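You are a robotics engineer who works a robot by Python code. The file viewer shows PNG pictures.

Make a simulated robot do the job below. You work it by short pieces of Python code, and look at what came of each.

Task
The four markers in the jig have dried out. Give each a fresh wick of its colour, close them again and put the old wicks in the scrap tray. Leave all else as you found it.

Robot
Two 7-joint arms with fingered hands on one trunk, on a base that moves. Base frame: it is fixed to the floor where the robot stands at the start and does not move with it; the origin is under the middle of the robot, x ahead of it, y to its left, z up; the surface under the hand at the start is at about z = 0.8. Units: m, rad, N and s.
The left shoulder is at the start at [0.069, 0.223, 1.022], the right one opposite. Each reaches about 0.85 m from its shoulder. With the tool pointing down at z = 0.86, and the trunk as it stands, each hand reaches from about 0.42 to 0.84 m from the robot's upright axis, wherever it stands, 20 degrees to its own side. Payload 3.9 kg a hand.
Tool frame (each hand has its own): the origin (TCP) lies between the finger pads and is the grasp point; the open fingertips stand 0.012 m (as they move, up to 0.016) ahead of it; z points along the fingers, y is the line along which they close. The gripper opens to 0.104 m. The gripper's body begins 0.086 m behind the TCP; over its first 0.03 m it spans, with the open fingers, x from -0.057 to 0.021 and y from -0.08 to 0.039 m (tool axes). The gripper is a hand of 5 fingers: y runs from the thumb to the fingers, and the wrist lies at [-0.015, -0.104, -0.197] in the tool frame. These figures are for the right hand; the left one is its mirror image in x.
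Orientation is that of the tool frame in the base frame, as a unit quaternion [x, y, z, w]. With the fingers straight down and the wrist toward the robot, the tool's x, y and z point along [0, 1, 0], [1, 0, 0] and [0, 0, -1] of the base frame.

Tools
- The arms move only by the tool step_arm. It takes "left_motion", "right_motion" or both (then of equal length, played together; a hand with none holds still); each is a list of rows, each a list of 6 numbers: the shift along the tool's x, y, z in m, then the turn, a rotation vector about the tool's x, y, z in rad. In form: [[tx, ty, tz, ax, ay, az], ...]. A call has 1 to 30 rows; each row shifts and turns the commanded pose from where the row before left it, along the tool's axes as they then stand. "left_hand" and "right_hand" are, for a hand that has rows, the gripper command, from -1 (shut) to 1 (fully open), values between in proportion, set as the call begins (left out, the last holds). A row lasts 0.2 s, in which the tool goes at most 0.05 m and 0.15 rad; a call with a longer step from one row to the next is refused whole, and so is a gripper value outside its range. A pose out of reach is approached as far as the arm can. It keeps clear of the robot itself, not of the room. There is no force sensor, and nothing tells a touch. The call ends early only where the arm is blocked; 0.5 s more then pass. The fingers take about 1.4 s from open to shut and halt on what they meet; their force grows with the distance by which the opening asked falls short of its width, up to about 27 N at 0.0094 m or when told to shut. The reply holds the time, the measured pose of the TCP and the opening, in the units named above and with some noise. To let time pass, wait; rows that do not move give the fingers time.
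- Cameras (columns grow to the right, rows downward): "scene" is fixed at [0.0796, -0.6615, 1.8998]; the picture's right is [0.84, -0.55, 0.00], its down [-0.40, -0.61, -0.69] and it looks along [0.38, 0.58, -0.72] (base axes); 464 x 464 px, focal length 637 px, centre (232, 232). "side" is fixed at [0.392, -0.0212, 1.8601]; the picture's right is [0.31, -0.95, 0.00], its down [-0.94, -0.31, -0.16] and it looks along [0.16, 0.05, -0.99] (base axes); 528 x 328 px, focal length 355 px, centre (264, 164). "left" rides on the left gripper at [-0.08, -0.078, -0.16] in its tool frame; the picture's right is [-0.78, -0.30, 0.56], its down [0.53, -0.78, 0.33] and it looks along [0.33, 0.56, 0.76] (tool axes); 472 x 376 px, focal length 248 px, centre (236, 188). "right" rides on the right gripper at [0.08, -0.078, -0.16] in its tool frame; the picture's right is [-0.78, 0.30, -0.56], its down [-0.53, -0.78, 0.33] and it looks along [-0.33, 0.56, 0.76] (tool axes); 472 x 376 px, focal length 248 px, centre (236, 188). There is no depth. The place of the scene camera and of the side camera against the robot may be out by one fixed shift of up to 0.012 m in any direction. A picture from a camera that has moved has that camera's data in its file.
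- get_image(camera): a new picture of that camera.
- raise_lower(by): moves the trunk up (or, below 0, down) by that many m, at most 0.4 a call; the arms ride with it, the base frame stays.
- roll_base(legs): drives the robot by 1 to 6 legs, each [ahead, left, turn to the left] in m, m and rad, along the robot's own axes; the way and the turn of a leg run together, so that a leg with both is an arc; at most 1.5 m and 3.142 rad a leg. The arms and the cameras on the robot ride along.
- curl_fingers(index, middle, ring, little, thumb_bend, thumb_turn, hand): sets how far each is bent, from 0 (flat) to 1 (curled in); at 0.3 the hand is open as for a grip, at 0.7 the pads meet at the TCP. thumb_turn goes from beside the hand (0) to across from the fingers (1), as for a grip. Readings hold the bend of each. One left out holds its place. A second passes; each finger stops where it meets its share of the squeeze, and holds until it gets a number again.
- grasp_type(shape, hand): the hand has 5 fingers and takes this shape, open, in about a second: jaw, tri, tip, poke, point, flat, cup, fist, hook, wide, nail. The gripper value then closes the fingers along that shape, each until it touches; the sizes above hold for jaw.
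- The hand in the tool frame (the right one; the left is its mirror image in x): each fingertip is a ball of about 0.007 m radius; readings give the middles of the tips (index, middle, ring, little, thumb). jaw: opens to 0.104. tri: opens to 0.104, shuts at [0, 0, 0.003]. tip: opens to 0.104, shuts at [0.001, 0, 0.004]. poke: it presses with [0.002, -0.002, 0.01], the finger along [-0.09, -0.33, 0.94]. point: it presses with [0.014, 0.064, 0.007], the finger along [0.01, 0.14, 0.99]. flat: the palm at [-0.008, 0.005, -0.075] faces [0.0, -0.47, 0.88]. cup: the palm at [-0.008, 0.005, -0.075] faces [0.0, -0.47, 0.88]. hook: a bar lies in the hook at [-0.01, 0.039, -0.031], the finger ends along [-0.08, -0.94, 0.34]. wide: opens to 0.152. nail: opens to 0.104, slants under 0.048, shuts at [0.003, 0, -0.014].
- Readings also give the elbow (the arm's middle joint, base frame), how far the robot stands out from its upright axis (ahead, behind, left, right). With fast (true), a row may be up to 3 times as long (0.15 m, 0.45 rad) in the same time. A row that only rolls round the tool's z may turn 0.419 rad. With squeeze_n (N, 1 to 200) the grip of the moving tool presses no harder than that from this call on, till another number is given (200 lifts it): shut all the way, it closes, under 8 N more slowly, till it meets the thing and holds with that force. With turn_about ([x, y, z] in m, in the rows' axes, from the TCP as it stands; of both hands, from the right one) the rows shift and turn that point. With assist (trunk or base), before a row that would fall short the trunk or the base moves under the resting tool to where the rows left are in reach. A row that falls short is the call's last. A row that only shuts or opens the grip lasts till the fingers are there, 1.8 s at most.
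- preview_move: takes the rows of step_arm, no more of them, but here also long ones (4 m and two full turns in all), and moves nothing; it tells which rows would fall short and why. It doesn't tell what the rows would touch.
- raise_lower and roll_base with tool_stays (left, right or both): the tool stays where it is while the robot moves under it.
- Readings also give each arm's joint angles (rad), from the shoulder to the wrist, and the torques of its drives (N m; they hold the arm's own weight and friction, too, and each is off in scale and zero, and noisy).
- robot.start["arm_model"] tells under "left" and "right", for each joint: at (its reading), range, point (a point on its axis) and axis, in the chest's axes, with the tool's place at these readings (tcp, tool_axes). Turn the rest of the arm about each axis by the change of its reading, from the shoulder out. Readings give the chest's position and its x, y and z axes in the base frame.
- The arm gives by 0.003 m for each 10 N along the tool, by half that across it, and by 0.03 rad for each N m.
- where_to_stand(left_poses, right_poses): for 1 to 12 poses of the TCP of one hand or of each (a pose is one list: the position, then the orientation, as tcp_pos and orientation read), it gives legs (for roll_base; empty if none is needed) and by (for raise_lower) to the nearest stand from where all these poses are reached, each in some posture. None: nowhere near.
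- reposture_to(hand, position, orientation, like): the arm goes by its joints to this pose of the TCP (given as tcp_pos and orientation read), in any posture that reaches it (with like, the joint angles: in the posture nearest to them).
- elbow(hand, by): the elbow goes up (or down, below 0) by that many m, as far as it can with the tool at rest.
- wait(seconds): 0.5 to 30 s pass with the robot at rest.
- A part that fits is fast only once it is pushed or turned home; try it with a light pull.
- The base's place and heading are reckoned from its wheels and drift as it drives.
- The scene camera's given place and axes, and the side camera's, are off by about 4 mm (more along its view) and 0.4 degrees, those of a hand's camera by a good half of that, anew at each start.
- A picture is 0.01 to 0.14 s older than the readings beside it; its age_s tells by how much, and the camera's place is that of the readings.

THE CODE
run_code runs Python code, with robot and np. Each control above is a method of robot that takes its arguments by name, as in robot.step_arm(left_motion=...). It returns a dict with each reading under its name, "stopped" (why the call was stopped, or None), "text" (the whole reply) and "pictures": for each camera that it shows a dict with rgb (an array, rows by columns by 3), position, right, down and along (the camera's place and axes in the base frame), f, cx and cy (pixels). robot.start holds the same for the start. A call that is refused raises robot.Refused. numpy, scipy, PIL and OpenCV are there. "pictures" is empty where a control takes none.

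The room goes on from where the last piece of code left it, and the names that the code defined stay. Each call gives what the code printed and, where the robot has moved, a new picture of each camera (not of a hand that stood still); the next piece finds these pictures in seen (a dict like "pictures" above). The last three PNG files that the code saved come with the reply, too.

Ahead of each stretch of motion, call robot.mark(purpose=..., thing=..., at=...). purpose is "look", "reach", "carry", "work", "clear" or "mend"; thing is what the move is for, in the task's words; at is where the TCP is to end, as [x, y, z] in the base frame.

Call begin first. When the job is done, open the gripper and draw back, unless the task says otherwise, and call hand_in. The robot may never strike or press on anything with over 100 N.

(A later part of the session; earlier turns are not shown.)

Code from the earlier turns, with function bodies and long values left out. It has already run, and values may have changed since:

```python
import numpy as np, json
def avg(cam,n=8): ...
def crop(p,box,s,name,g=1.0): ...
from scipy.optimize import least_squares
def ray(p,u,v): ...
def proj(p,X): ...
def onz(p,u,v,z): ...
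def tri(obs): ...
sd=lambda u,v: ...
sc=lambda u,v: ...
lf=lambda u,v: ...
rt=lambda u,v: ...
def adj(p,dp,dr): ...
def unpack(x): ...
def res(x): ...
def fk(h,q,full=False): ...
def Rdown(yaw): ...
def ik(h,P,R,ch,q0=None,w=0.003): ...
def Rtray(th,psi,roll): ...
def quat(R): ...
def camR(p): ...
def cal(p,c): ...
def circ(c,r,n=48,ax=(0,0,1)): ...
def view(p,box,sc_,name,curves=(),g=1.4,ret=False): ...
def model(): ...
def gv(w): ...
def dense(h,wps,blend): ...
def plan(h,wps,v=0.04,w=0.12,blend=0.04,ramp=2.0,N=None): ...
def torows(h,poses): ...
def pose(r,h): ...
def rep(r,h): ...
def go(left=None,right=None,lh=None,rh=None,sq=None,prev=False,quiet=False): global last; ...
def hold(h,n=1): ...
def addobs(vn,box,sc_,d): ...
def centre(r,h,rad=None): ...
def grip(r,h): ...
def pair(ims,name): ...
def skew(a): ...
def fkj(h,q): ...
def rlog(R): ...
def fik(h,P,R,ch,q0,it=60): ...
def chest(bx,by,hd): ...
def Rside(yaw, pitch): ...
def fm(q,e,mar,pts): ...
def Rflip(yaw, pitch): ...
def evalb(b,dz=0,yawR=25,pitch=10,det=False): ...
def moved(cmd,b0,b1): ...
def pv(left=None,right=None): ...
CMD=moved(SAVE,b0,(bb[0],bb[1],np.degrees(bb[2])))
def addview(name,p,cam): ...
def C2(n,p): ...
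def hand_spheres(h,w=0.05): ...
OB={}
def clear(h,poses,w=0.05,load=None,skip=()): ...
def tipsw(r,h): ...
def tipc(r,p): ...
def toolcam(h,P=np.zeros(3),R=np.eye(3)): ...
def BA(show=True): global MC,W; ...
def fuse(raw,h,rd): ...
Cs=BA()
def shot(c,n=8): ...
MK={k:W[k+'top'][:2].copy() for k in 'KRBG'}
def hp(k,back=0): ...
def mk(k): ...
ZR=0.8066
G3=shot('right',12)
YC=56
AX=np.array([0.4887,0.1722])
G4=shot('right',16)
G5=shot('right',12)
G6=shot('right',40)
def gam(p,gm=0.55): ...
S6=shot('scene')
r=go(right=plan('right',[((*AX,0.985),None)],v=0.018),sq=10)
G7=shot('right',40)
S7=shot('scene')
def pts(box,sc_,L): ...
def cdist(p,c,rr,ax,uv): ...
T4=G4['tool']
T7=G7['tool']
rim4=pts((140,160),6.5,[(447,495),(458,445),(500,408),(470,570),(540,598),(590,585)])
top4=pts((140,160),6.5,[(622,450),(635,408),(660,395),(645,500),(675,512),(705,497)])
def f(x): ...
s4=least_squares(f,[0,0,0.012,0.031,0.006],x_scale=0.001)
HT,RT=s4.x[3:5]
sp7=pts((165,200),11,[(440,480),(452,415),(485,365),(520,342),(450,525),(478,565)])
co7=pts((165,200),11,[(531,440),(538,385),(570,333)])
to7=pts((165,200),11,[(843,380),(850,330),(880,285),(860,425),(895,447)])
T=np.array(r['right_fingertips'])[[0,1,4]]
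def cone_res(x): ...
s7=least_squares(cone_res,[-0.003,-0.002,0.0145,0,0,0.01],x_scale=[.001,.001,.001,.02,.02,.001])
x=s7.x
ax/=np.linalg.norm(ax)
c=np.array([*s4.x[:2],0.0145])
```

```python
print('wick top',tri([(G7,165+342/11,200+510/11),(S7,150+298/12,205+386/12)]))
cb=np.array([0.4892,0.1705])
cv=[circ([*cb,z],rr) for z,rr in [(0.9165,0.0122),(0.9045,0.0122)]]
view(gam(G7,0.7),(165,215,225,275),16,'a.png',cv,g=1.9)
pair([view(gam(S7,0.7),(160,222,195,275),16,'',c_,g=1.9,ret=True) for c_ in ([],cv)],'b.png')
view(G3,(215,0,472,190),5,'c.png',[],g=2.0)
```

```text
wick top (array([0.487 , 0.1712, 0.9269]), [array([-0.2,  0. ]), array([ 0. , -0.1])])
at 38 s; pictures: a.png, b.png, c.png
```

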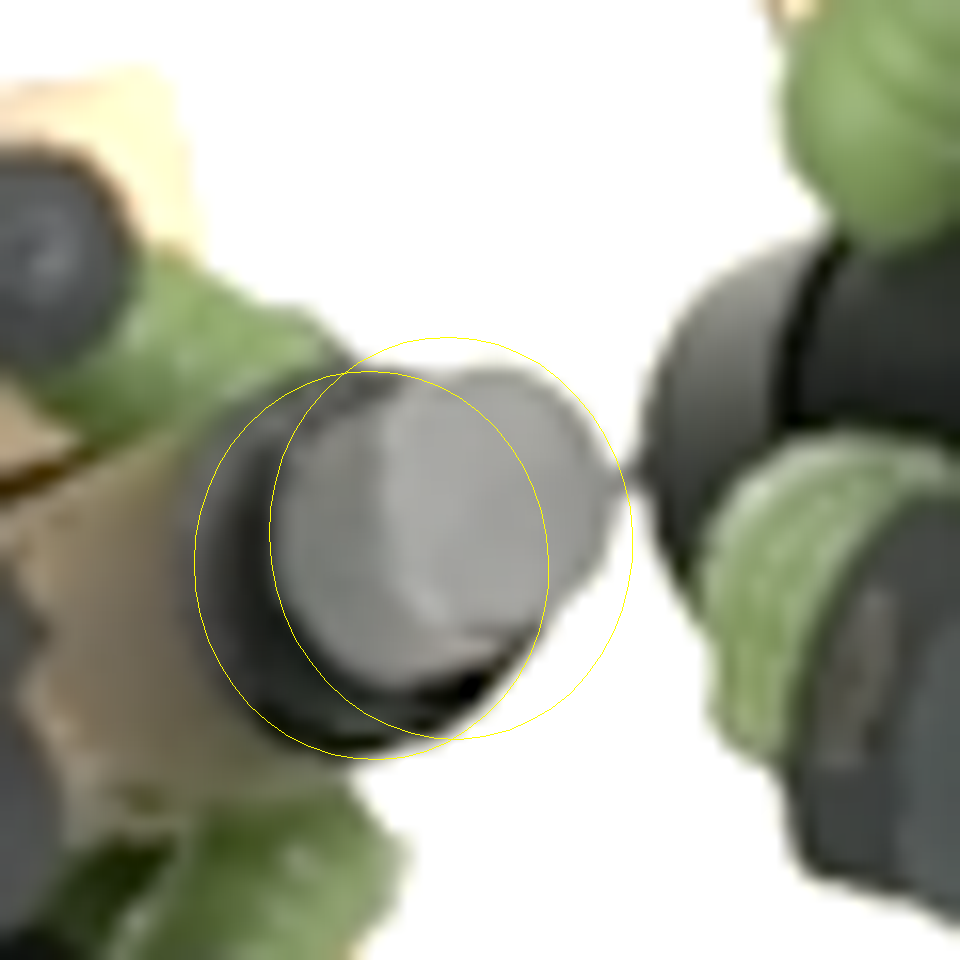

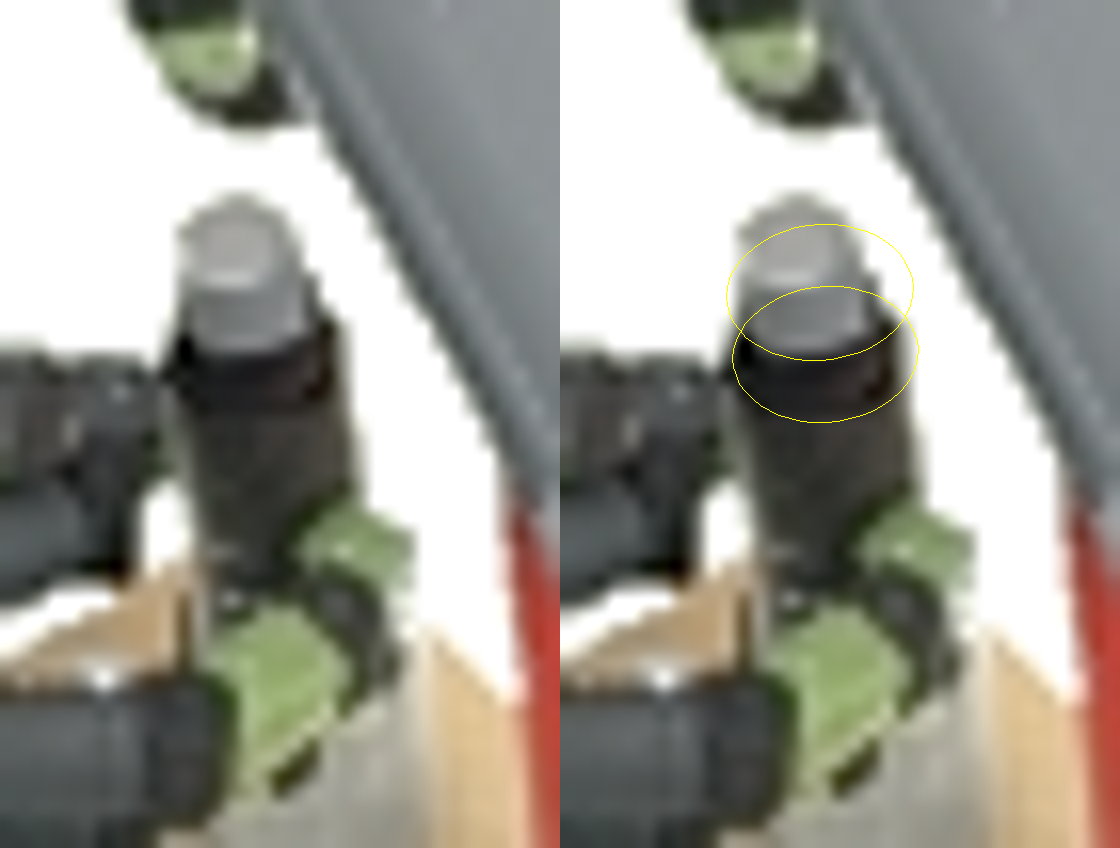

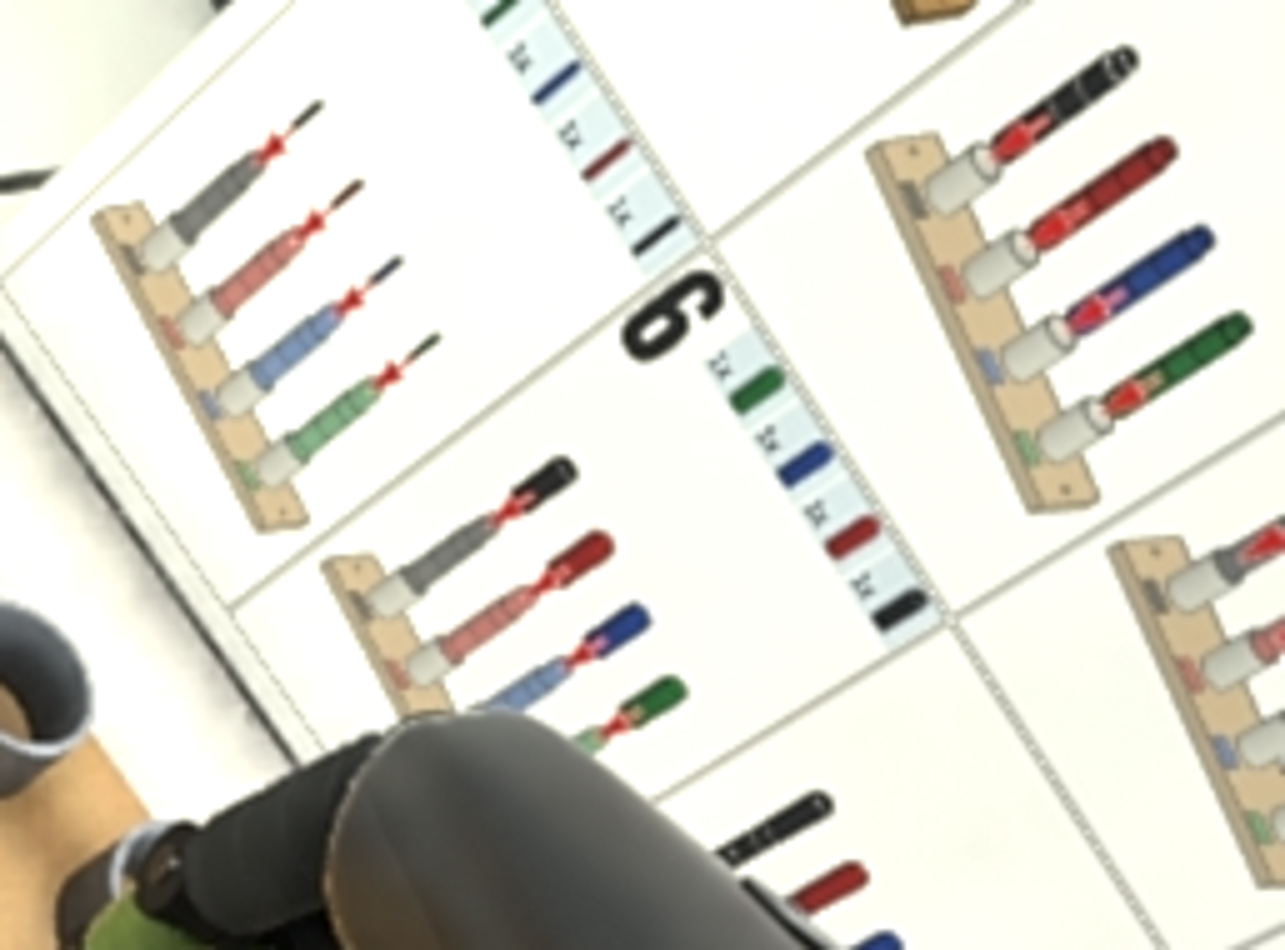

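```python
co5=pts((185,200),13,[(352,490),(368,425),(422,365)])
RS=0.0123
def cone_res(x):
    c=x[:3]; ax=np.array([x[3],x[4],-1.]); ax/=np.linalg.norm(ax)
    d=T-c; s_=d@ax; rad=np.linalg.norm(d-np.outer(s_,ax),axis=1)
    return np.r_[cdist(T7,c-x[5]*ax,RS,ax,sp7)/0.3,cdist(T7,c,RS,ax,co7)/0.3,cdist(T7,c+HT*ax,RT,ax,to7)/0.3,(rad-0.0108-0.007+0.0015)/0.001,(c[2]-0.0145)/0.002,(x[5]-0.0115)/0.001]
s7=least_squares(cone_res,[-0.003,-0.002,0.0145,0,0,0.01],x_scale=[.001,.001,.001,.02,.02,.001]); print(s7.x*1e3,s7.fun.round(1))
x=s7.x; ax=np.array([x[3],x[4],-1.]); ax/=np.linalg.norm(ax)
view(gam(T7),(185,205,275,275),12,'a.png',[circ(x[:3]+s_*ax,rr,48,ax) for s_,rr in [(-x[5],RS),(0,RS),(0.016,0.0108),(HT,RT),(0.046,0.002)]],g=1.5)
tp,tR=CMD['right']
view(gam(S7,0.7),(160,210,195,250),20,'b.png',[circ(tp+tR@(x[:3]+s_*ax),rr,48,tR@ax) for s_,rr in [(-x[5],RS)]]+[tp+tR@T[2]],g=1.9)
```

```text
[ -4.5647  -2.1627  11.7631 -29.2033  36.2577  12.1497] [-1.7 -0.9 -0.   0.8 -0.7  2.7  0.3 -0.1  0.8 -1.4  0.6  0.9 -1.4  2.5  0.3 -1.5  0.4 -1.4  0.6]
at 38 s; pictures: a.png, b.png
```

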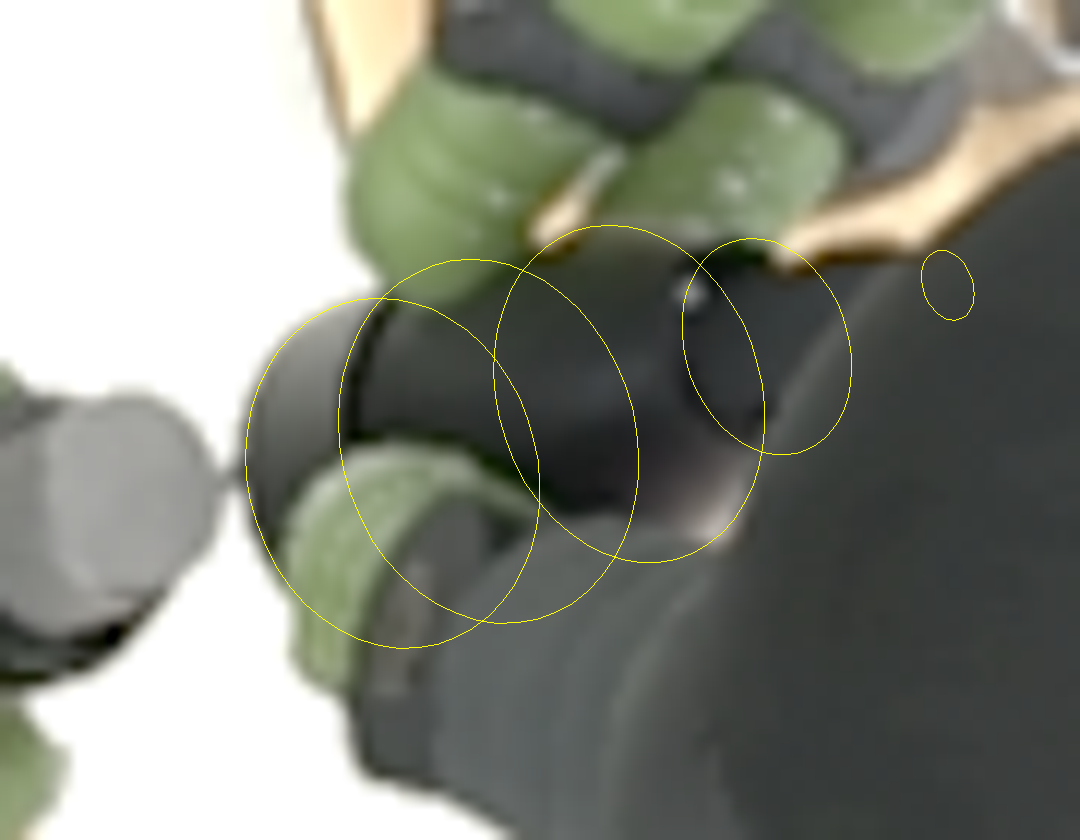

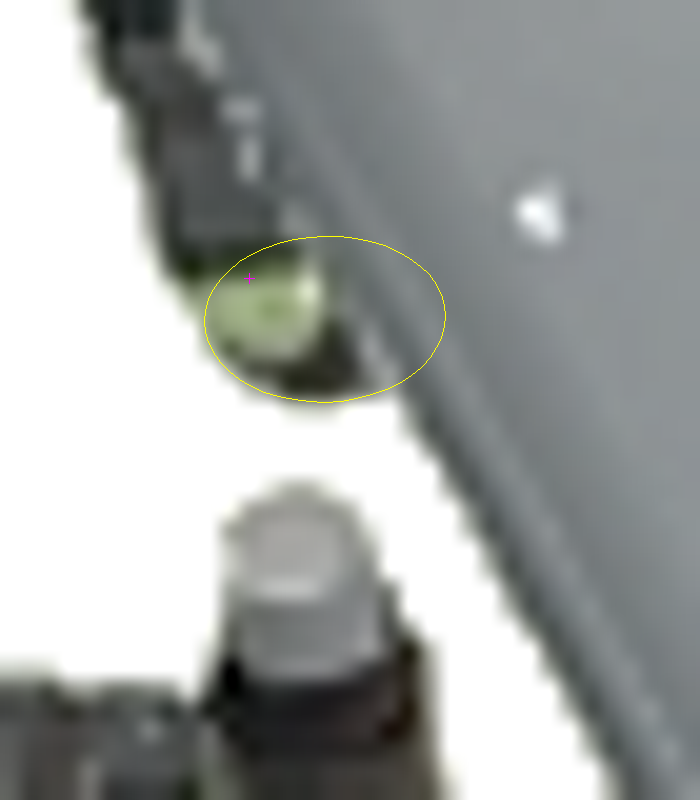

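```python
OB['mK']=(*MK['K'],0.012,0.927); OB['cap']=(0.6378,0.2135,0.0137,0.860)
PCONE=np.array([0.634,0.163]); YP=38
pr=plan('right',[((0.60,0.165,0.985),Rdown(YP+5)),((*PCONE,0.91),Rdown(YP)),((*PCONE,0.839),None)],blend=[0.05,0.035])+[(np.r_[PCONE,z],Rdown(YP)) for z in (0.834,0.8305)]
clear('right',pr,0.04,load=(0.025,0.0123)); go(right=pr,prev=True)
```

```text
right 11 rows; nearest: [('table', -1, 'row', 10, 's', 91), ('cap', 6, 'row', 9, 's', 3), ('mR', 24, 'row', 10, 's', 73), ('L4', 25, 'row', 10, 's', 12)]
11 rows: every row is in reach
right fingertips at the last pose, as now bent (base frame): [[0.634, 0.174, 0.827], [0.65, 0.164, 0.826], [0.646, 0.141, 0.896], [0.653, 0.131, 0.901], [0.62, 0.153, 0.827]]
at 38 s; pictures: scene, side
```

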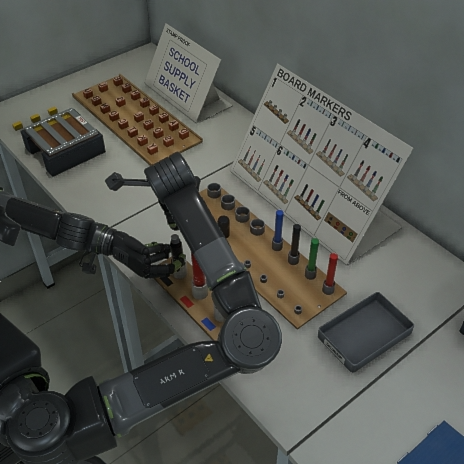

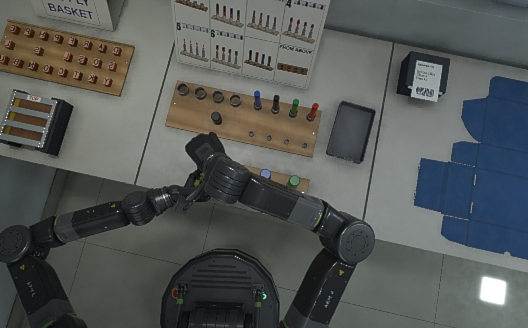

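```python
PCONE=np.array([0.634,0.155]); YP=32
pr=plan('right',[((0.60,0.16,0.985),Rdown(YP+6)),((*PCONE,0.91),Rdown(YP)),((*PCONE,0.839),None)],blend=[0.05,0.035])+[(np.r_[PCONE,z],Rdown(YP)) for z in (0.834,0.8305)]
clear('right',pr,0.04,load=(0.025,0.0123))
robot.mark(purpose="carry",thing="cone of the black marker",at=[*PCONE,0.8305])
r=go(right=pr); grip(r,'right')
G8=shot('right',30)
pair([view(gam(q),(185,200,275,275),7.5,'',[],g=1.5,ret=True) for q in (G7,G8)],'a.png')
```

```text
right 11 rows; nearest: [('table', -1, 'row', 10, 's', 91), ('cap', 17, 'row', 9, 's', 3), ('mR', 18, 'row', 10, 's', 73), ('wB', 24, 'row', 6, 's', 59)]
right t 40.4 pos [0.635  0.1549 0.8351] err mm [ 1.  -0.1  4.6] rot mrad [ 4. -9. -1.] w 0.0126 stop None
   tips [[8.1, 7.0, 4.5], [-9.8, 13.0, 3.3], [-1.0, -17.3, 3.1]] q [1.674, 0.445, -1.353, 1.36, -2.093, 1.18, -2.484] tau [8.91, -0.54, 4.4, 0.72, -0.17, -0.65, 0.11]
   centre in tool mm [-4.9 -2. ] dia 17.6 world [0.6349 0.1498 0.8305]
at 40 s; pictures: scene, right, side, a.png
```

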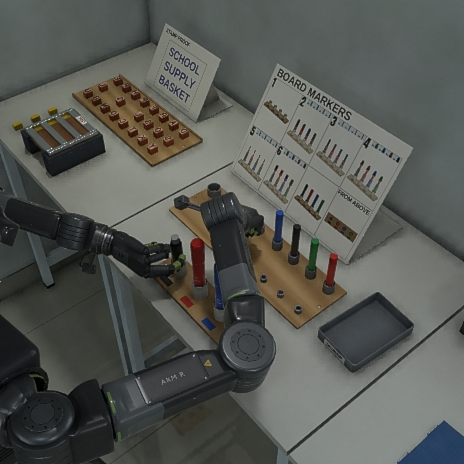

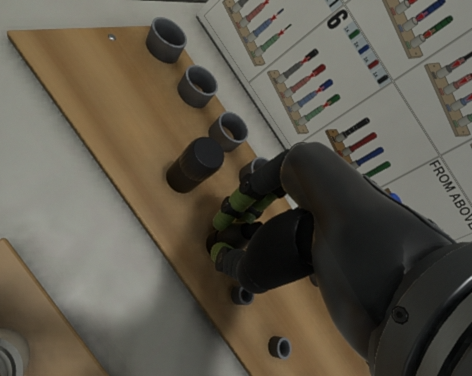

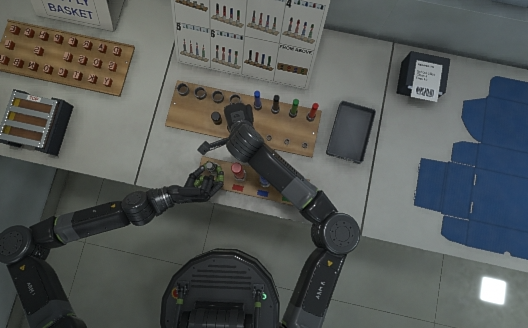

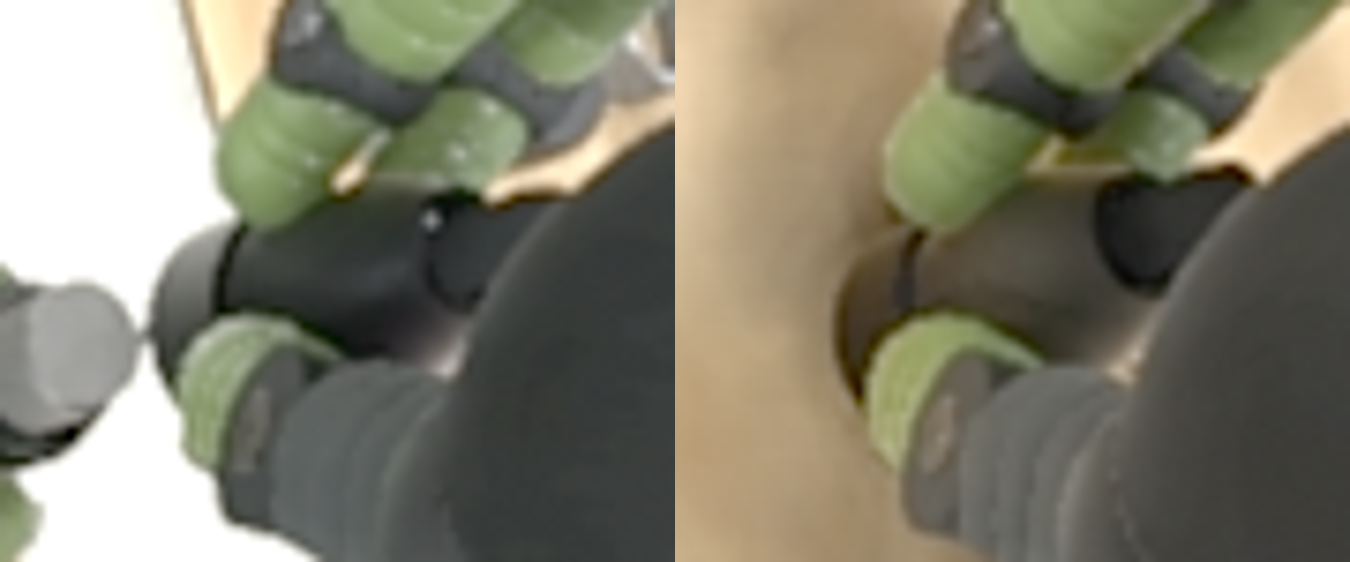

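```python
WX=np.array([0.4878,0.1712])
robot.mark(purpose="reach",thing="old wick of the black marker",at=[*WX,0.9245])
OB['cone']=(0.635,0.151,0.008,0.865)
pr=[(np.r_[PCONE,0.834],Rdown(YP))]; sv=CMD['right']; CMD['right']=list(pr[0])
pr+=plan('right',[((*PCONE,0.975),Rdown(YP+4)),((*WX,0.99),Rdown(YC)),((*WX,0.945),None)],blend=[0.07,0.022]); CMD['right']=sv
clear('right',pr,0.036)
r=go(right=pr[:1],rh=gv(0.036),quiet=True); G9=shot('right',20)
r=go(right=pr[1:])
G10=shot('right',20); S10=shot('scene')
pair([view(gam(q),(185,200,275,275),7.5,'',[],g=1.5,ret=True) for q in (G8,G9)],'a.png')
view(gam(G10,0.7),(170,190,280,290),10,'b.png',[circ([*WX,0.927],0.008),circ([*WX,0.905],0.0123)],g=1.7)
view(S10,(150,190,270,280),8,'c.png',[circ([0.635,0.151,ZR],0.0123)],g=1.8)
```

```text
right 11 rows; nearest: [('cone', 6, 'row', 0, 's', 39), ('mK', 13, 'row', 10, 's', 20), ('cap', 17, 'row', 0, 's', 3), ('mR', 19, 'row', 0, 's', 73)]
right t 44.0 pos [0.4872 0.17   0.9449] err mm [-0.6 -1.2 -0.1] rot mrad [1. 2. 1.] w 0.0362 stop None
   tips [[9.2, 25.4, 4.0], [-8.8, 25.0, 4.6], [-0.4, -25.1, 3.1]] q [1.787, 0.515, -1.192, 1.772, -1.819, 1.388, -2.604] tau [15.3, -0.2, 8.56, 0.09, -0.16, -0.56, 0.06]
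at 44 s; pictures: scene, right, side, a.png, b.png, c.png
```

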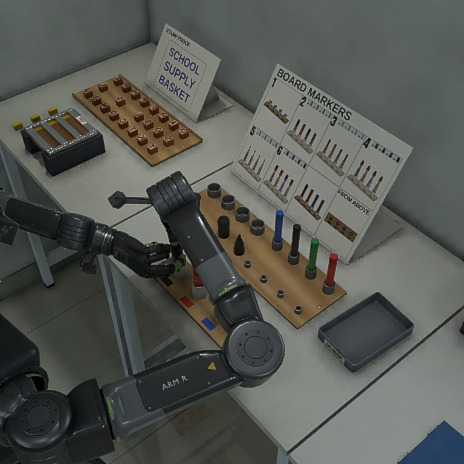

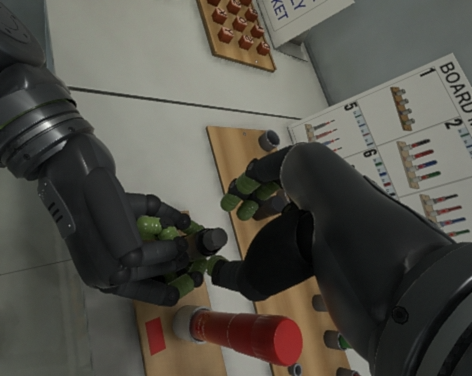

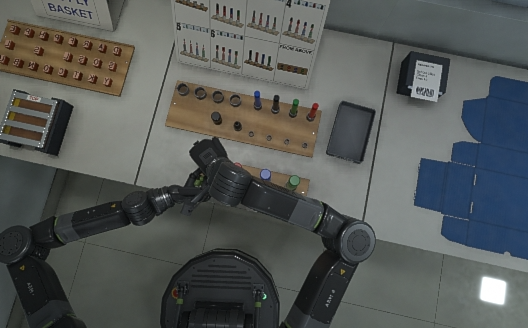

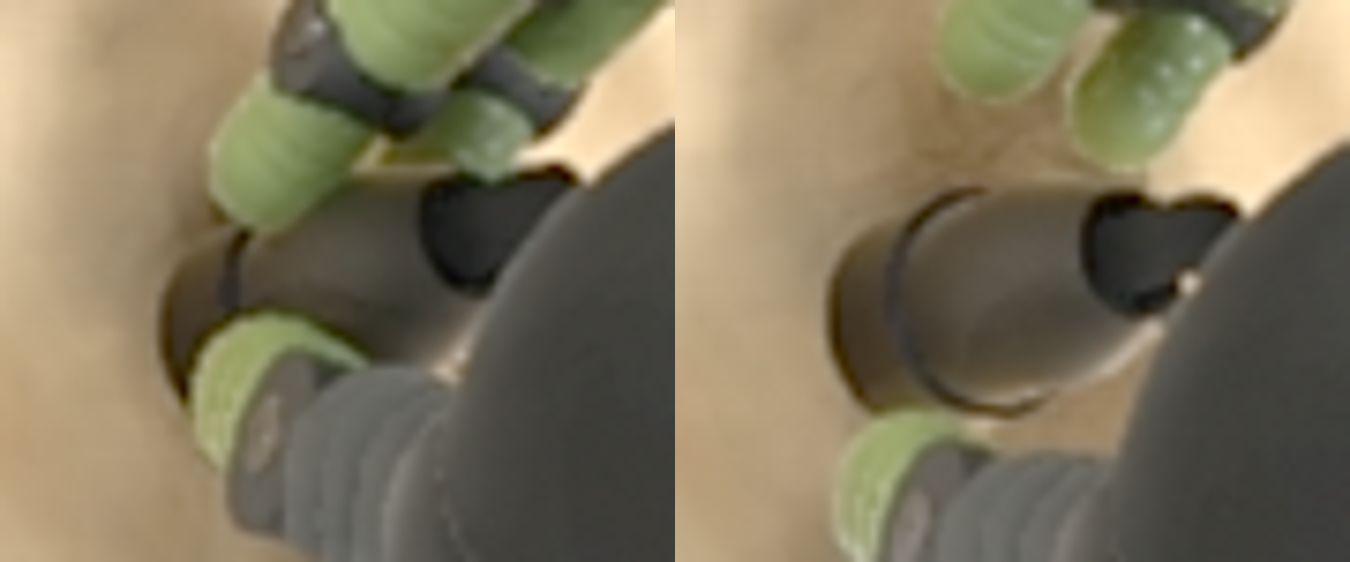

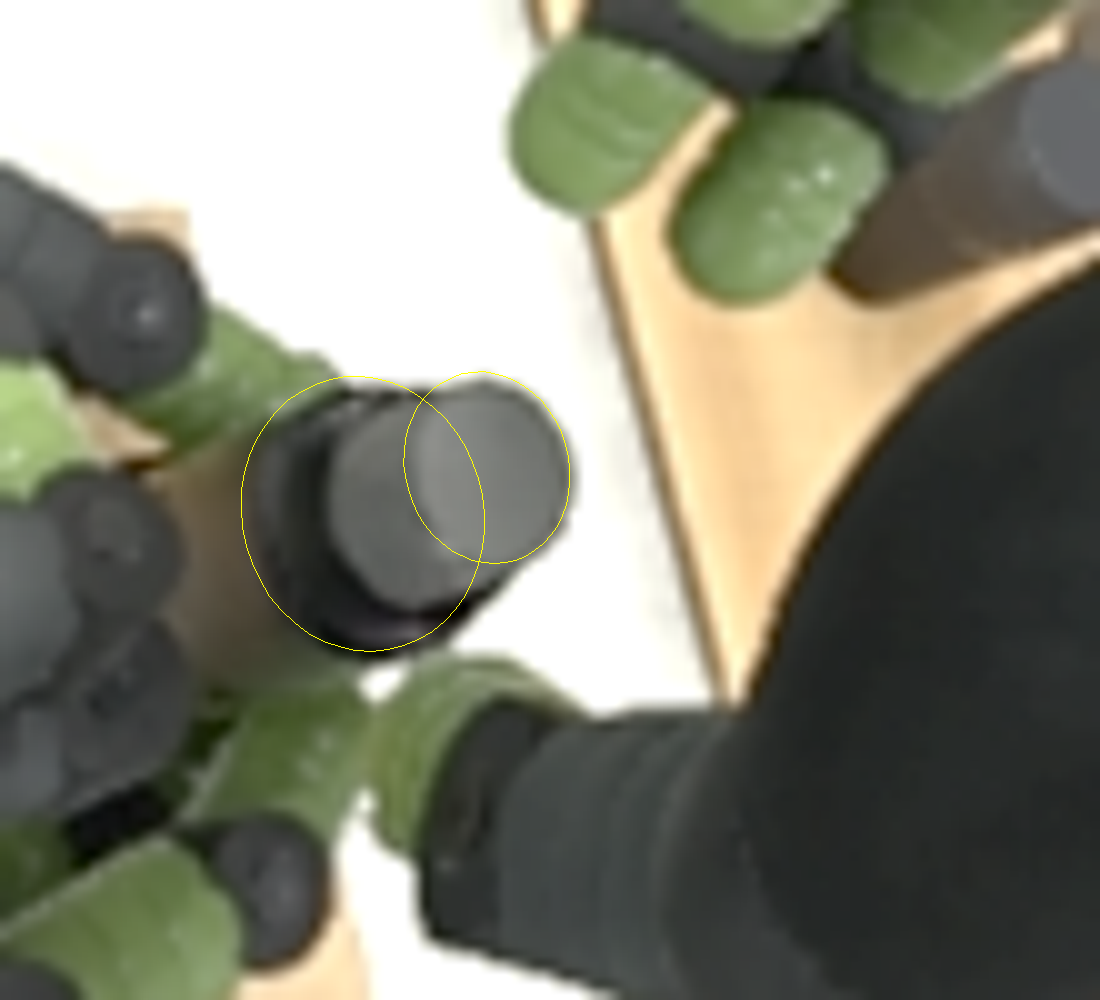

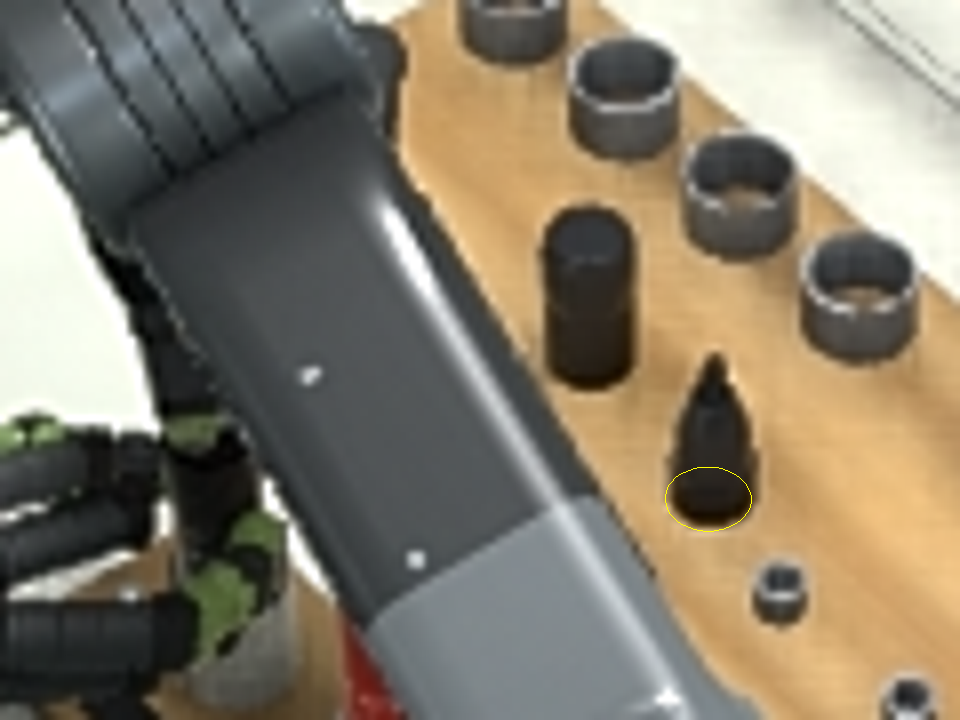

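```python
cw=onz(G10['tool'],219.2,237.7,0.018); print(cw)
tp,tR=CMD['right']; WX=(tp+tR@(cw*[1,1,0]+[0,0.001,0]))[:2]; print(WX)
go(right=plan('right',[((*WX,0.9245),None)],v=0.015),quiet=True)
r=go(right=hold('right'),rh=-1,sq=10); grip(r,'right'); G11=shot('right',20)
robot.mark(purpose="work",thing="old wick of the black marker",at=[*WX,1.052])
r=go(right=plan('right',[((*WX,0.945),None)],v=0.007,ramp=1)); grip(r,'right'); G12=shot('right',20)
pair([view(gam(q),(185,200,275,275),7.5,'',[],g=1.5,ret=True) for q in (G11,G12)],'a.png')
```

```text
[-0.0004  0.0004  0.018 ]
[0.4889 0.1721]
right t 47.0 pos [0.4893 0.1707 0.9257] err mm [ 0.4 -1.4  1.2] rot mrad [-1.  4.  3.] w 0.0116 stop None
   tips [[8.1, 10.2, 4.2], [-9.5, 10.7, 4.1], [-1.0, -15.2, 3.6]] q [1.752, 0.524, -1.213, 1.784, -1.852, 1.356, -2.602] tau [14.18, -0.86, 7.26, 0.21, -0.25, -0.45, 0.22]
   centre in tool mm [-1.  -0.9] dia 14.7 world [0.4892 0.1708 0.9245]
right t 48.8 pos [0.4882 0.1731 0.9439] err mm [-0.7  1.  -1.1] rot mrad [-2.  1.  1.] w 0.0077 stop None
   tips [[9.0, 8.3, 4.1], [-8.8, 8.4, 4.4], [-1.4, -14.0, 2.1]] q [1.789, 0.51, -1.194, 1.765, -1.822, 1.386, -2.604] tau [15.08, -1.9, 7.97, 0.3, 0.05, -0.86, 0.25]
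   centre in tool mm [ 0.  -1.1] dia 12.0 world [0.4882 0.1712 0.945 ]
at 49 s; pictures: scene, right, side, a.png
```

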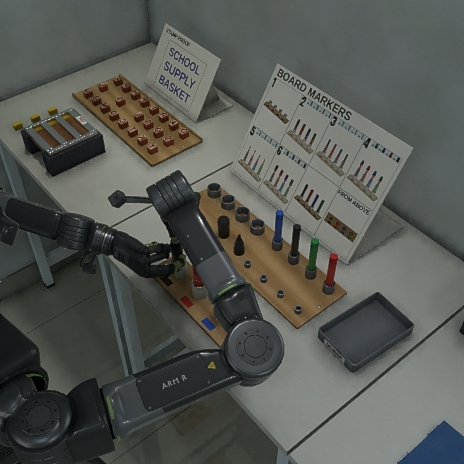

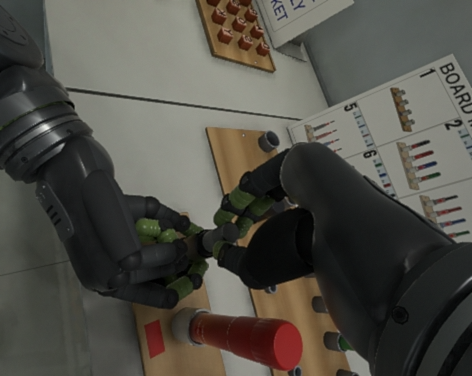

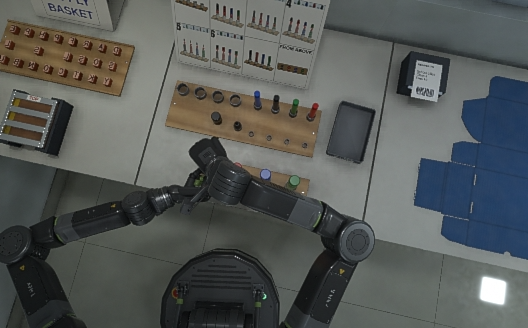

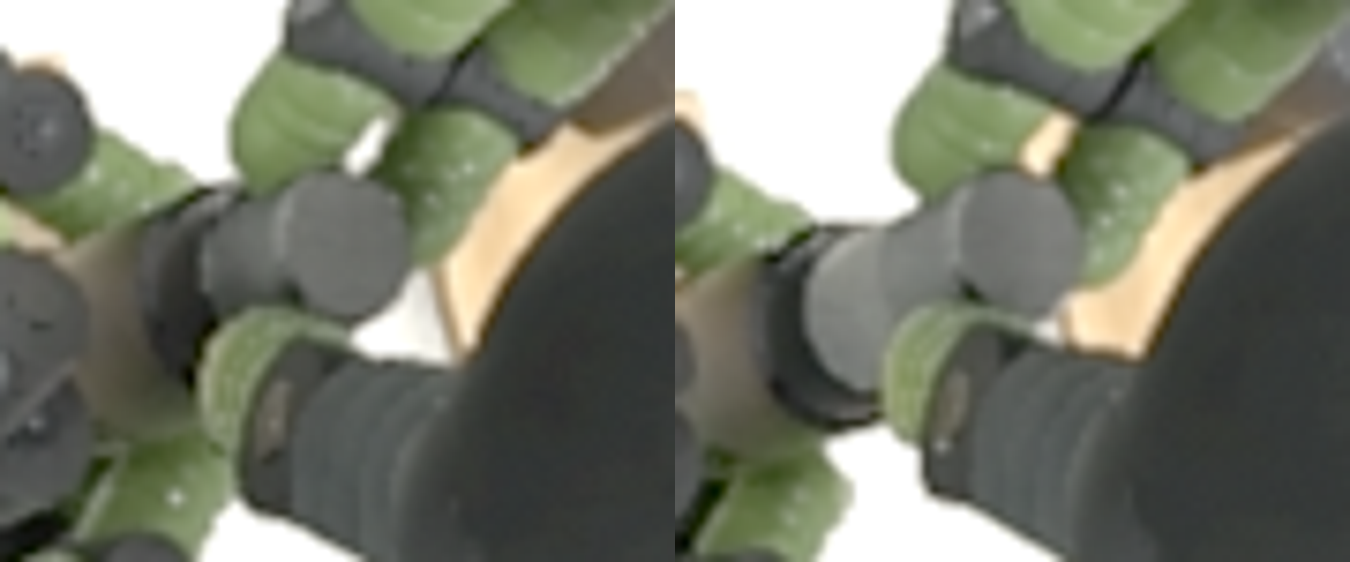

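```python
r=go(right=plan('right',[((*WX,1.03),None)],v=0.025)); grip(r,'right'); G13=shot('right',30); S13=shot('scene')
view(gam(G13,0.7),(160,205,250,280),12,'a.png',[circ([*WX,0.905],0.0123),circ([*WX,0.913],0.01),circ([*WX,0.92],0.008)],g=1.7)
view(gam(S13,0.8),(150,200,205,280),12,'b.png',[circ([*WX,0.905],0.0123),circ([*WX,0.92],0.008)],g=1.7)
Cr=Cs['Aright']; Cd=Cs['Aside']; Cv=Cs['V1']
for nm,o in {'BL':[(Cd,*sd(960,507)[1:]),(Cr,*rt(762,598)[1:]),(Cv,170+440/5,254/5)],'BR':[(Cd,*sd(1127,550)[1:]),(Cr,*rt(921,706)[1:]),(Cv,170+563/5,45/5)],'FL':[(Cd,*sd(882,768)[1:]),(Cr,*rt(598,880)[1:]),(Cv,170+797/5,272/5)]}.items(): print(nm,tri(o))
```

```text
right t 50.5 pos [0.4886 0.1716 1.0307] err mm [-0.3 -0.5  0.7] rot mrad [1. 4. 3.] w 0.0073 stop None
   tips [[9.0, 8.3, 4.1], [-8.8, 8.4, 4.4], [-0.4, -13.6, 2.7]] q [1.943, 0.447, -1.124, 1.621, -1.696, 1.506, -2.662] tau [14.71, -0.31, 7.08, -0.26, -0.34, -0.64, 0.1]
   centre in tool mm [ 0.  -0.8] dia 11.6 world [0.4884 0.1715 1.03  ]
BL (array([ 0.8054, -0.1242,  0.8287]), [array([ 0.1, -0. ]), array([-0.2,  0.5]), array([-0.4, -0. ])])
BR (array([ 0.8098, -0.2275,  0.8275]), [array([0. , 0.4]), array([ 0.3, -0.1]), array([-0.5,  0.4])])
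FL (array([ 0.6353, -0.1237,  0.8333]), [array([-0.2,  0.1]), array([0.5, 0.7]), array([-0.8,  0.2])])
at 51 s; pictures: scene, right, side, a.png, b.png
```

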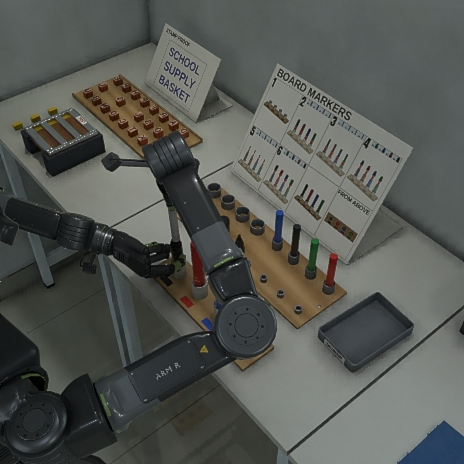

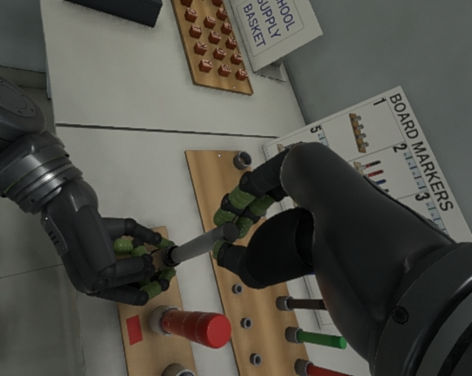

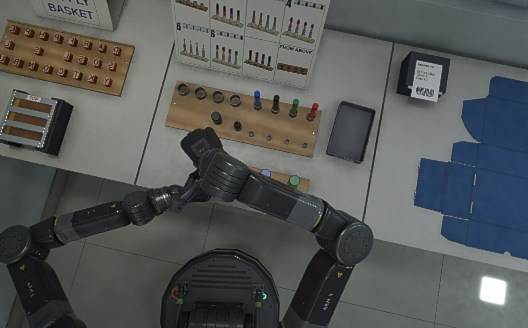

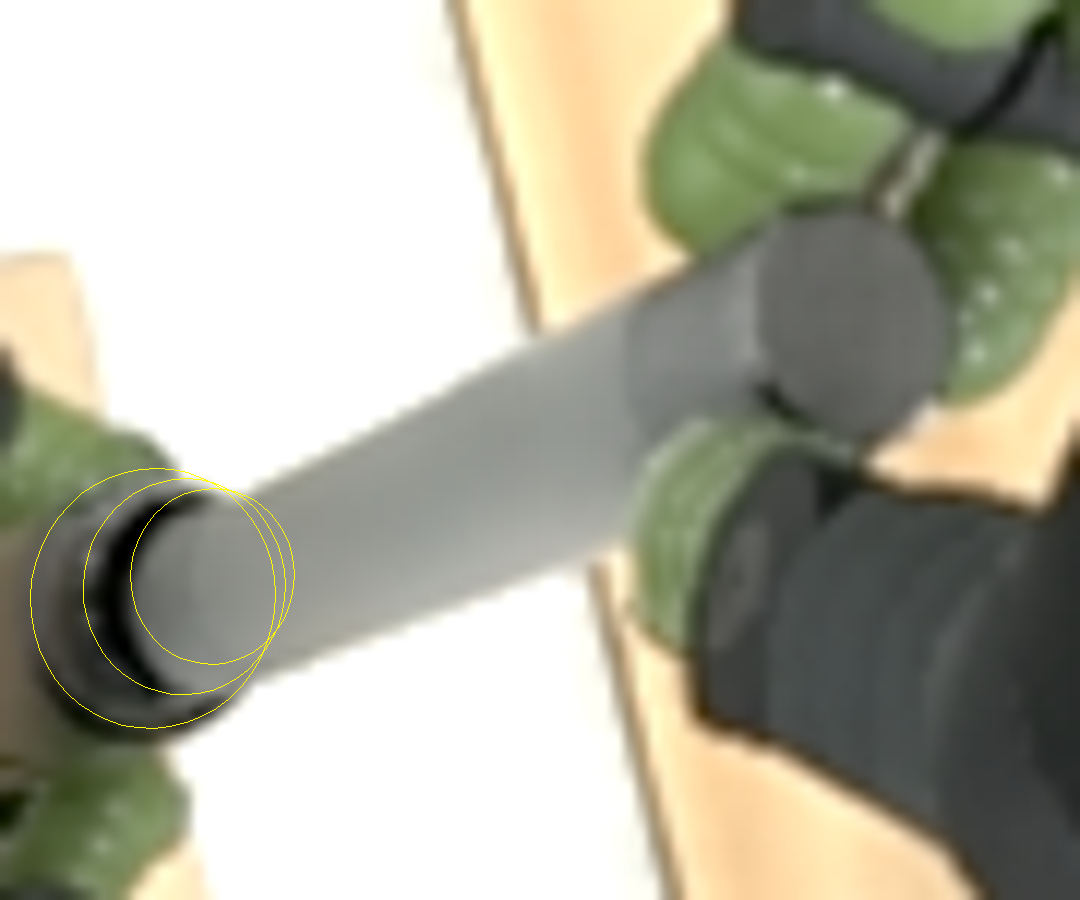

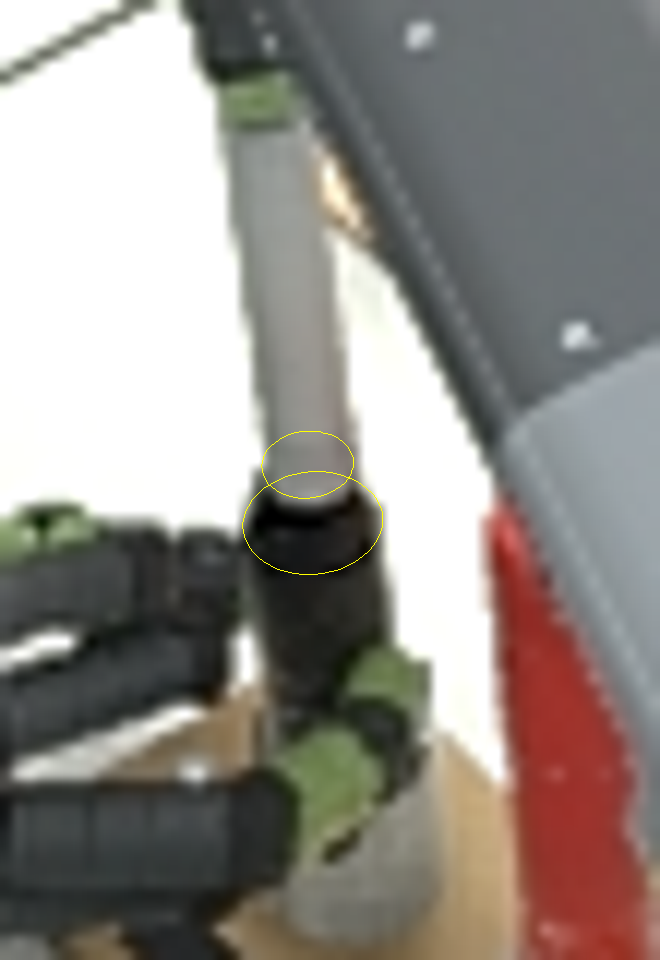

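```python
OB['mK']=(*MK['K'],0.0123,0.913)
for i,t in enumerate(np.linspace(0,1,18)):
    OB['trL%d'%i]=(0.637+0.169*t,-0.125,0.003,0.83); OB['trR%d'%i]=(0.641+0.169*t,-0.228,0.003,0.83)
for i,t in enumerate(np.linspace(0,1,12)):
    OB['trF%d'%i]=(0.639,-0.125-0.103*t,0.003,0.83); OB['trB%d'%i]=(0.807,-0.125-0.103*t,0.003,0.83)
def traypose(end,th=58,psi=20,roll=0,zb=0.812):
    R=Rtray(th,psi,roll); return np.r_[end,zb]-0.110*R[:,2],R
Pt,Rt=traypose((0.785,-0.150)); print(Pt)
def to_tray(Pt,Rt):
    p=CMD['right'][0]
    return plan('right',[(p+[0,0,0.022],None),((0.60,p[1]-0.03,1.055),Rtray(8,35,10)),((0.64,-0.14,1.02),Rtray(40,22,0)),(Pt+[-0.005,-0.003,0.045],Rt)],blend=[0.011,0.06,0.05],w=0.13)
pr=to_tray(Pt,Rt)
clear('right',pr+[(Pt,Rt)],0.016,load=(0.11,0.008)); clear('right',pr+[(Pt,Rt)],0.06); r_=go(right=pr+[(Pt,Rt)],prev=True)
```

```text
[ 0.6973 -0.1819  0.8703]
right 17 rows; nearest: [('table', 6, 'row', 16, 's', 91), ('mK', 8, 'row', 0, 's', 91), ('trB3', 14, 'row', 16, 's', 91), ('trB2', 15, 'row', 16, 's', 91)]
right 17 rows; nearest: [('trF8', 7, 'row', 16, 's', 26), ('trF7', 8, 'row', 16, 's', 24), ('trF9', 9, 'row', 16, 's', 26), ('trF6', 12, 'row', 16, 's', 24)]
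17 rows: every row is in reach
right fingertips at the last pose, as now bent (base frame): [[0.702, -0.171, 0.876], [0.708, -0.188, 0.875], [0.651, -0.227, 0.901], [0.651, -0.239, 0.903], [0.693, -0.184, 0.857]]
at 51 s; pictures: scene, side
```

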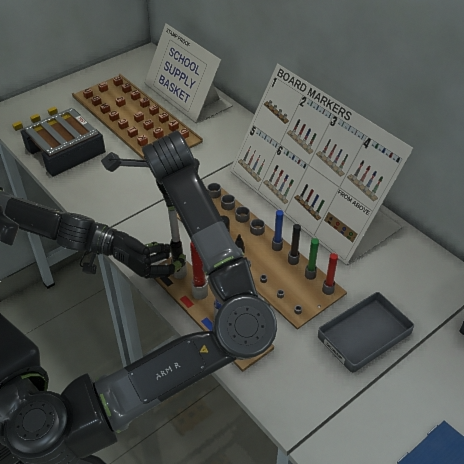

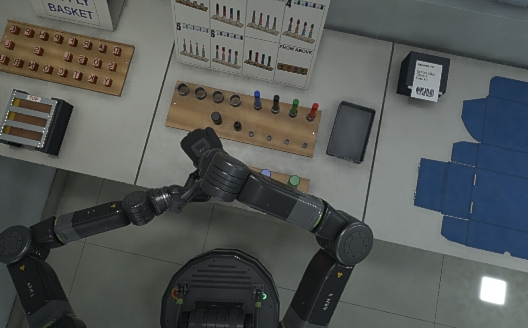

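```python
Pt,Rt=traypose((0.785,-0.150),th=56)
pr=to_tray(Pt,Rt)
robot.mark(purpose="carry",thing="old black wick, to the scrap tray",at=Pt.tolist())
r=go(right=pr); print(r['right_elbow']); grip(r,'right')
G14=shot('right',12); S14=shot('scene'); D14=shot('side')
tp,tR=CMD['right']; wk=[circ(tp+tR@[0,-0.001,z],0.008,ax=tR[:,2]) for z in (-0.0025,0.11)]
view(S14,(260,240,430,400),6,'a.png',wk,g=1.7)
view(D14,(290,80,400,220),6,'b.png',wk,g=1.7)
Sx=shot('scene'); view(gam(Sx,0.7),(160,225,195,275),16,'c.png',[circ([*WX,0.905],0.0123),circ([*WX,0.913],0.01)],g=1.9)
```

```text
right t 55.8 pos [ 0.6941 -0.1844  0.9193] err mm [-0.2 -0.2  0.8] rot mrad [-5.  4.  1.] w 0.0068 stop None
   tips [[8.0, 8.5, 4.8], [-8.8, 8.4, 4.4], [-0.4, -13.6, 2.7]] q [0.482, 1.122, -0.161, 1.791, -2.854, 0.262, -2.29] tau [7.92, 10.51, 9.23, 3.2, -0.17, -0.69, 0.08]
[0.2283, -0.4135, 0.8889]
   centre in tool mm [-0.3 -1. ] dia 11.3 world [ 0.6939 -0.1847  0.9177]
at 56 s; pictures: scene, right, side, a.png, b.png, c.png
```

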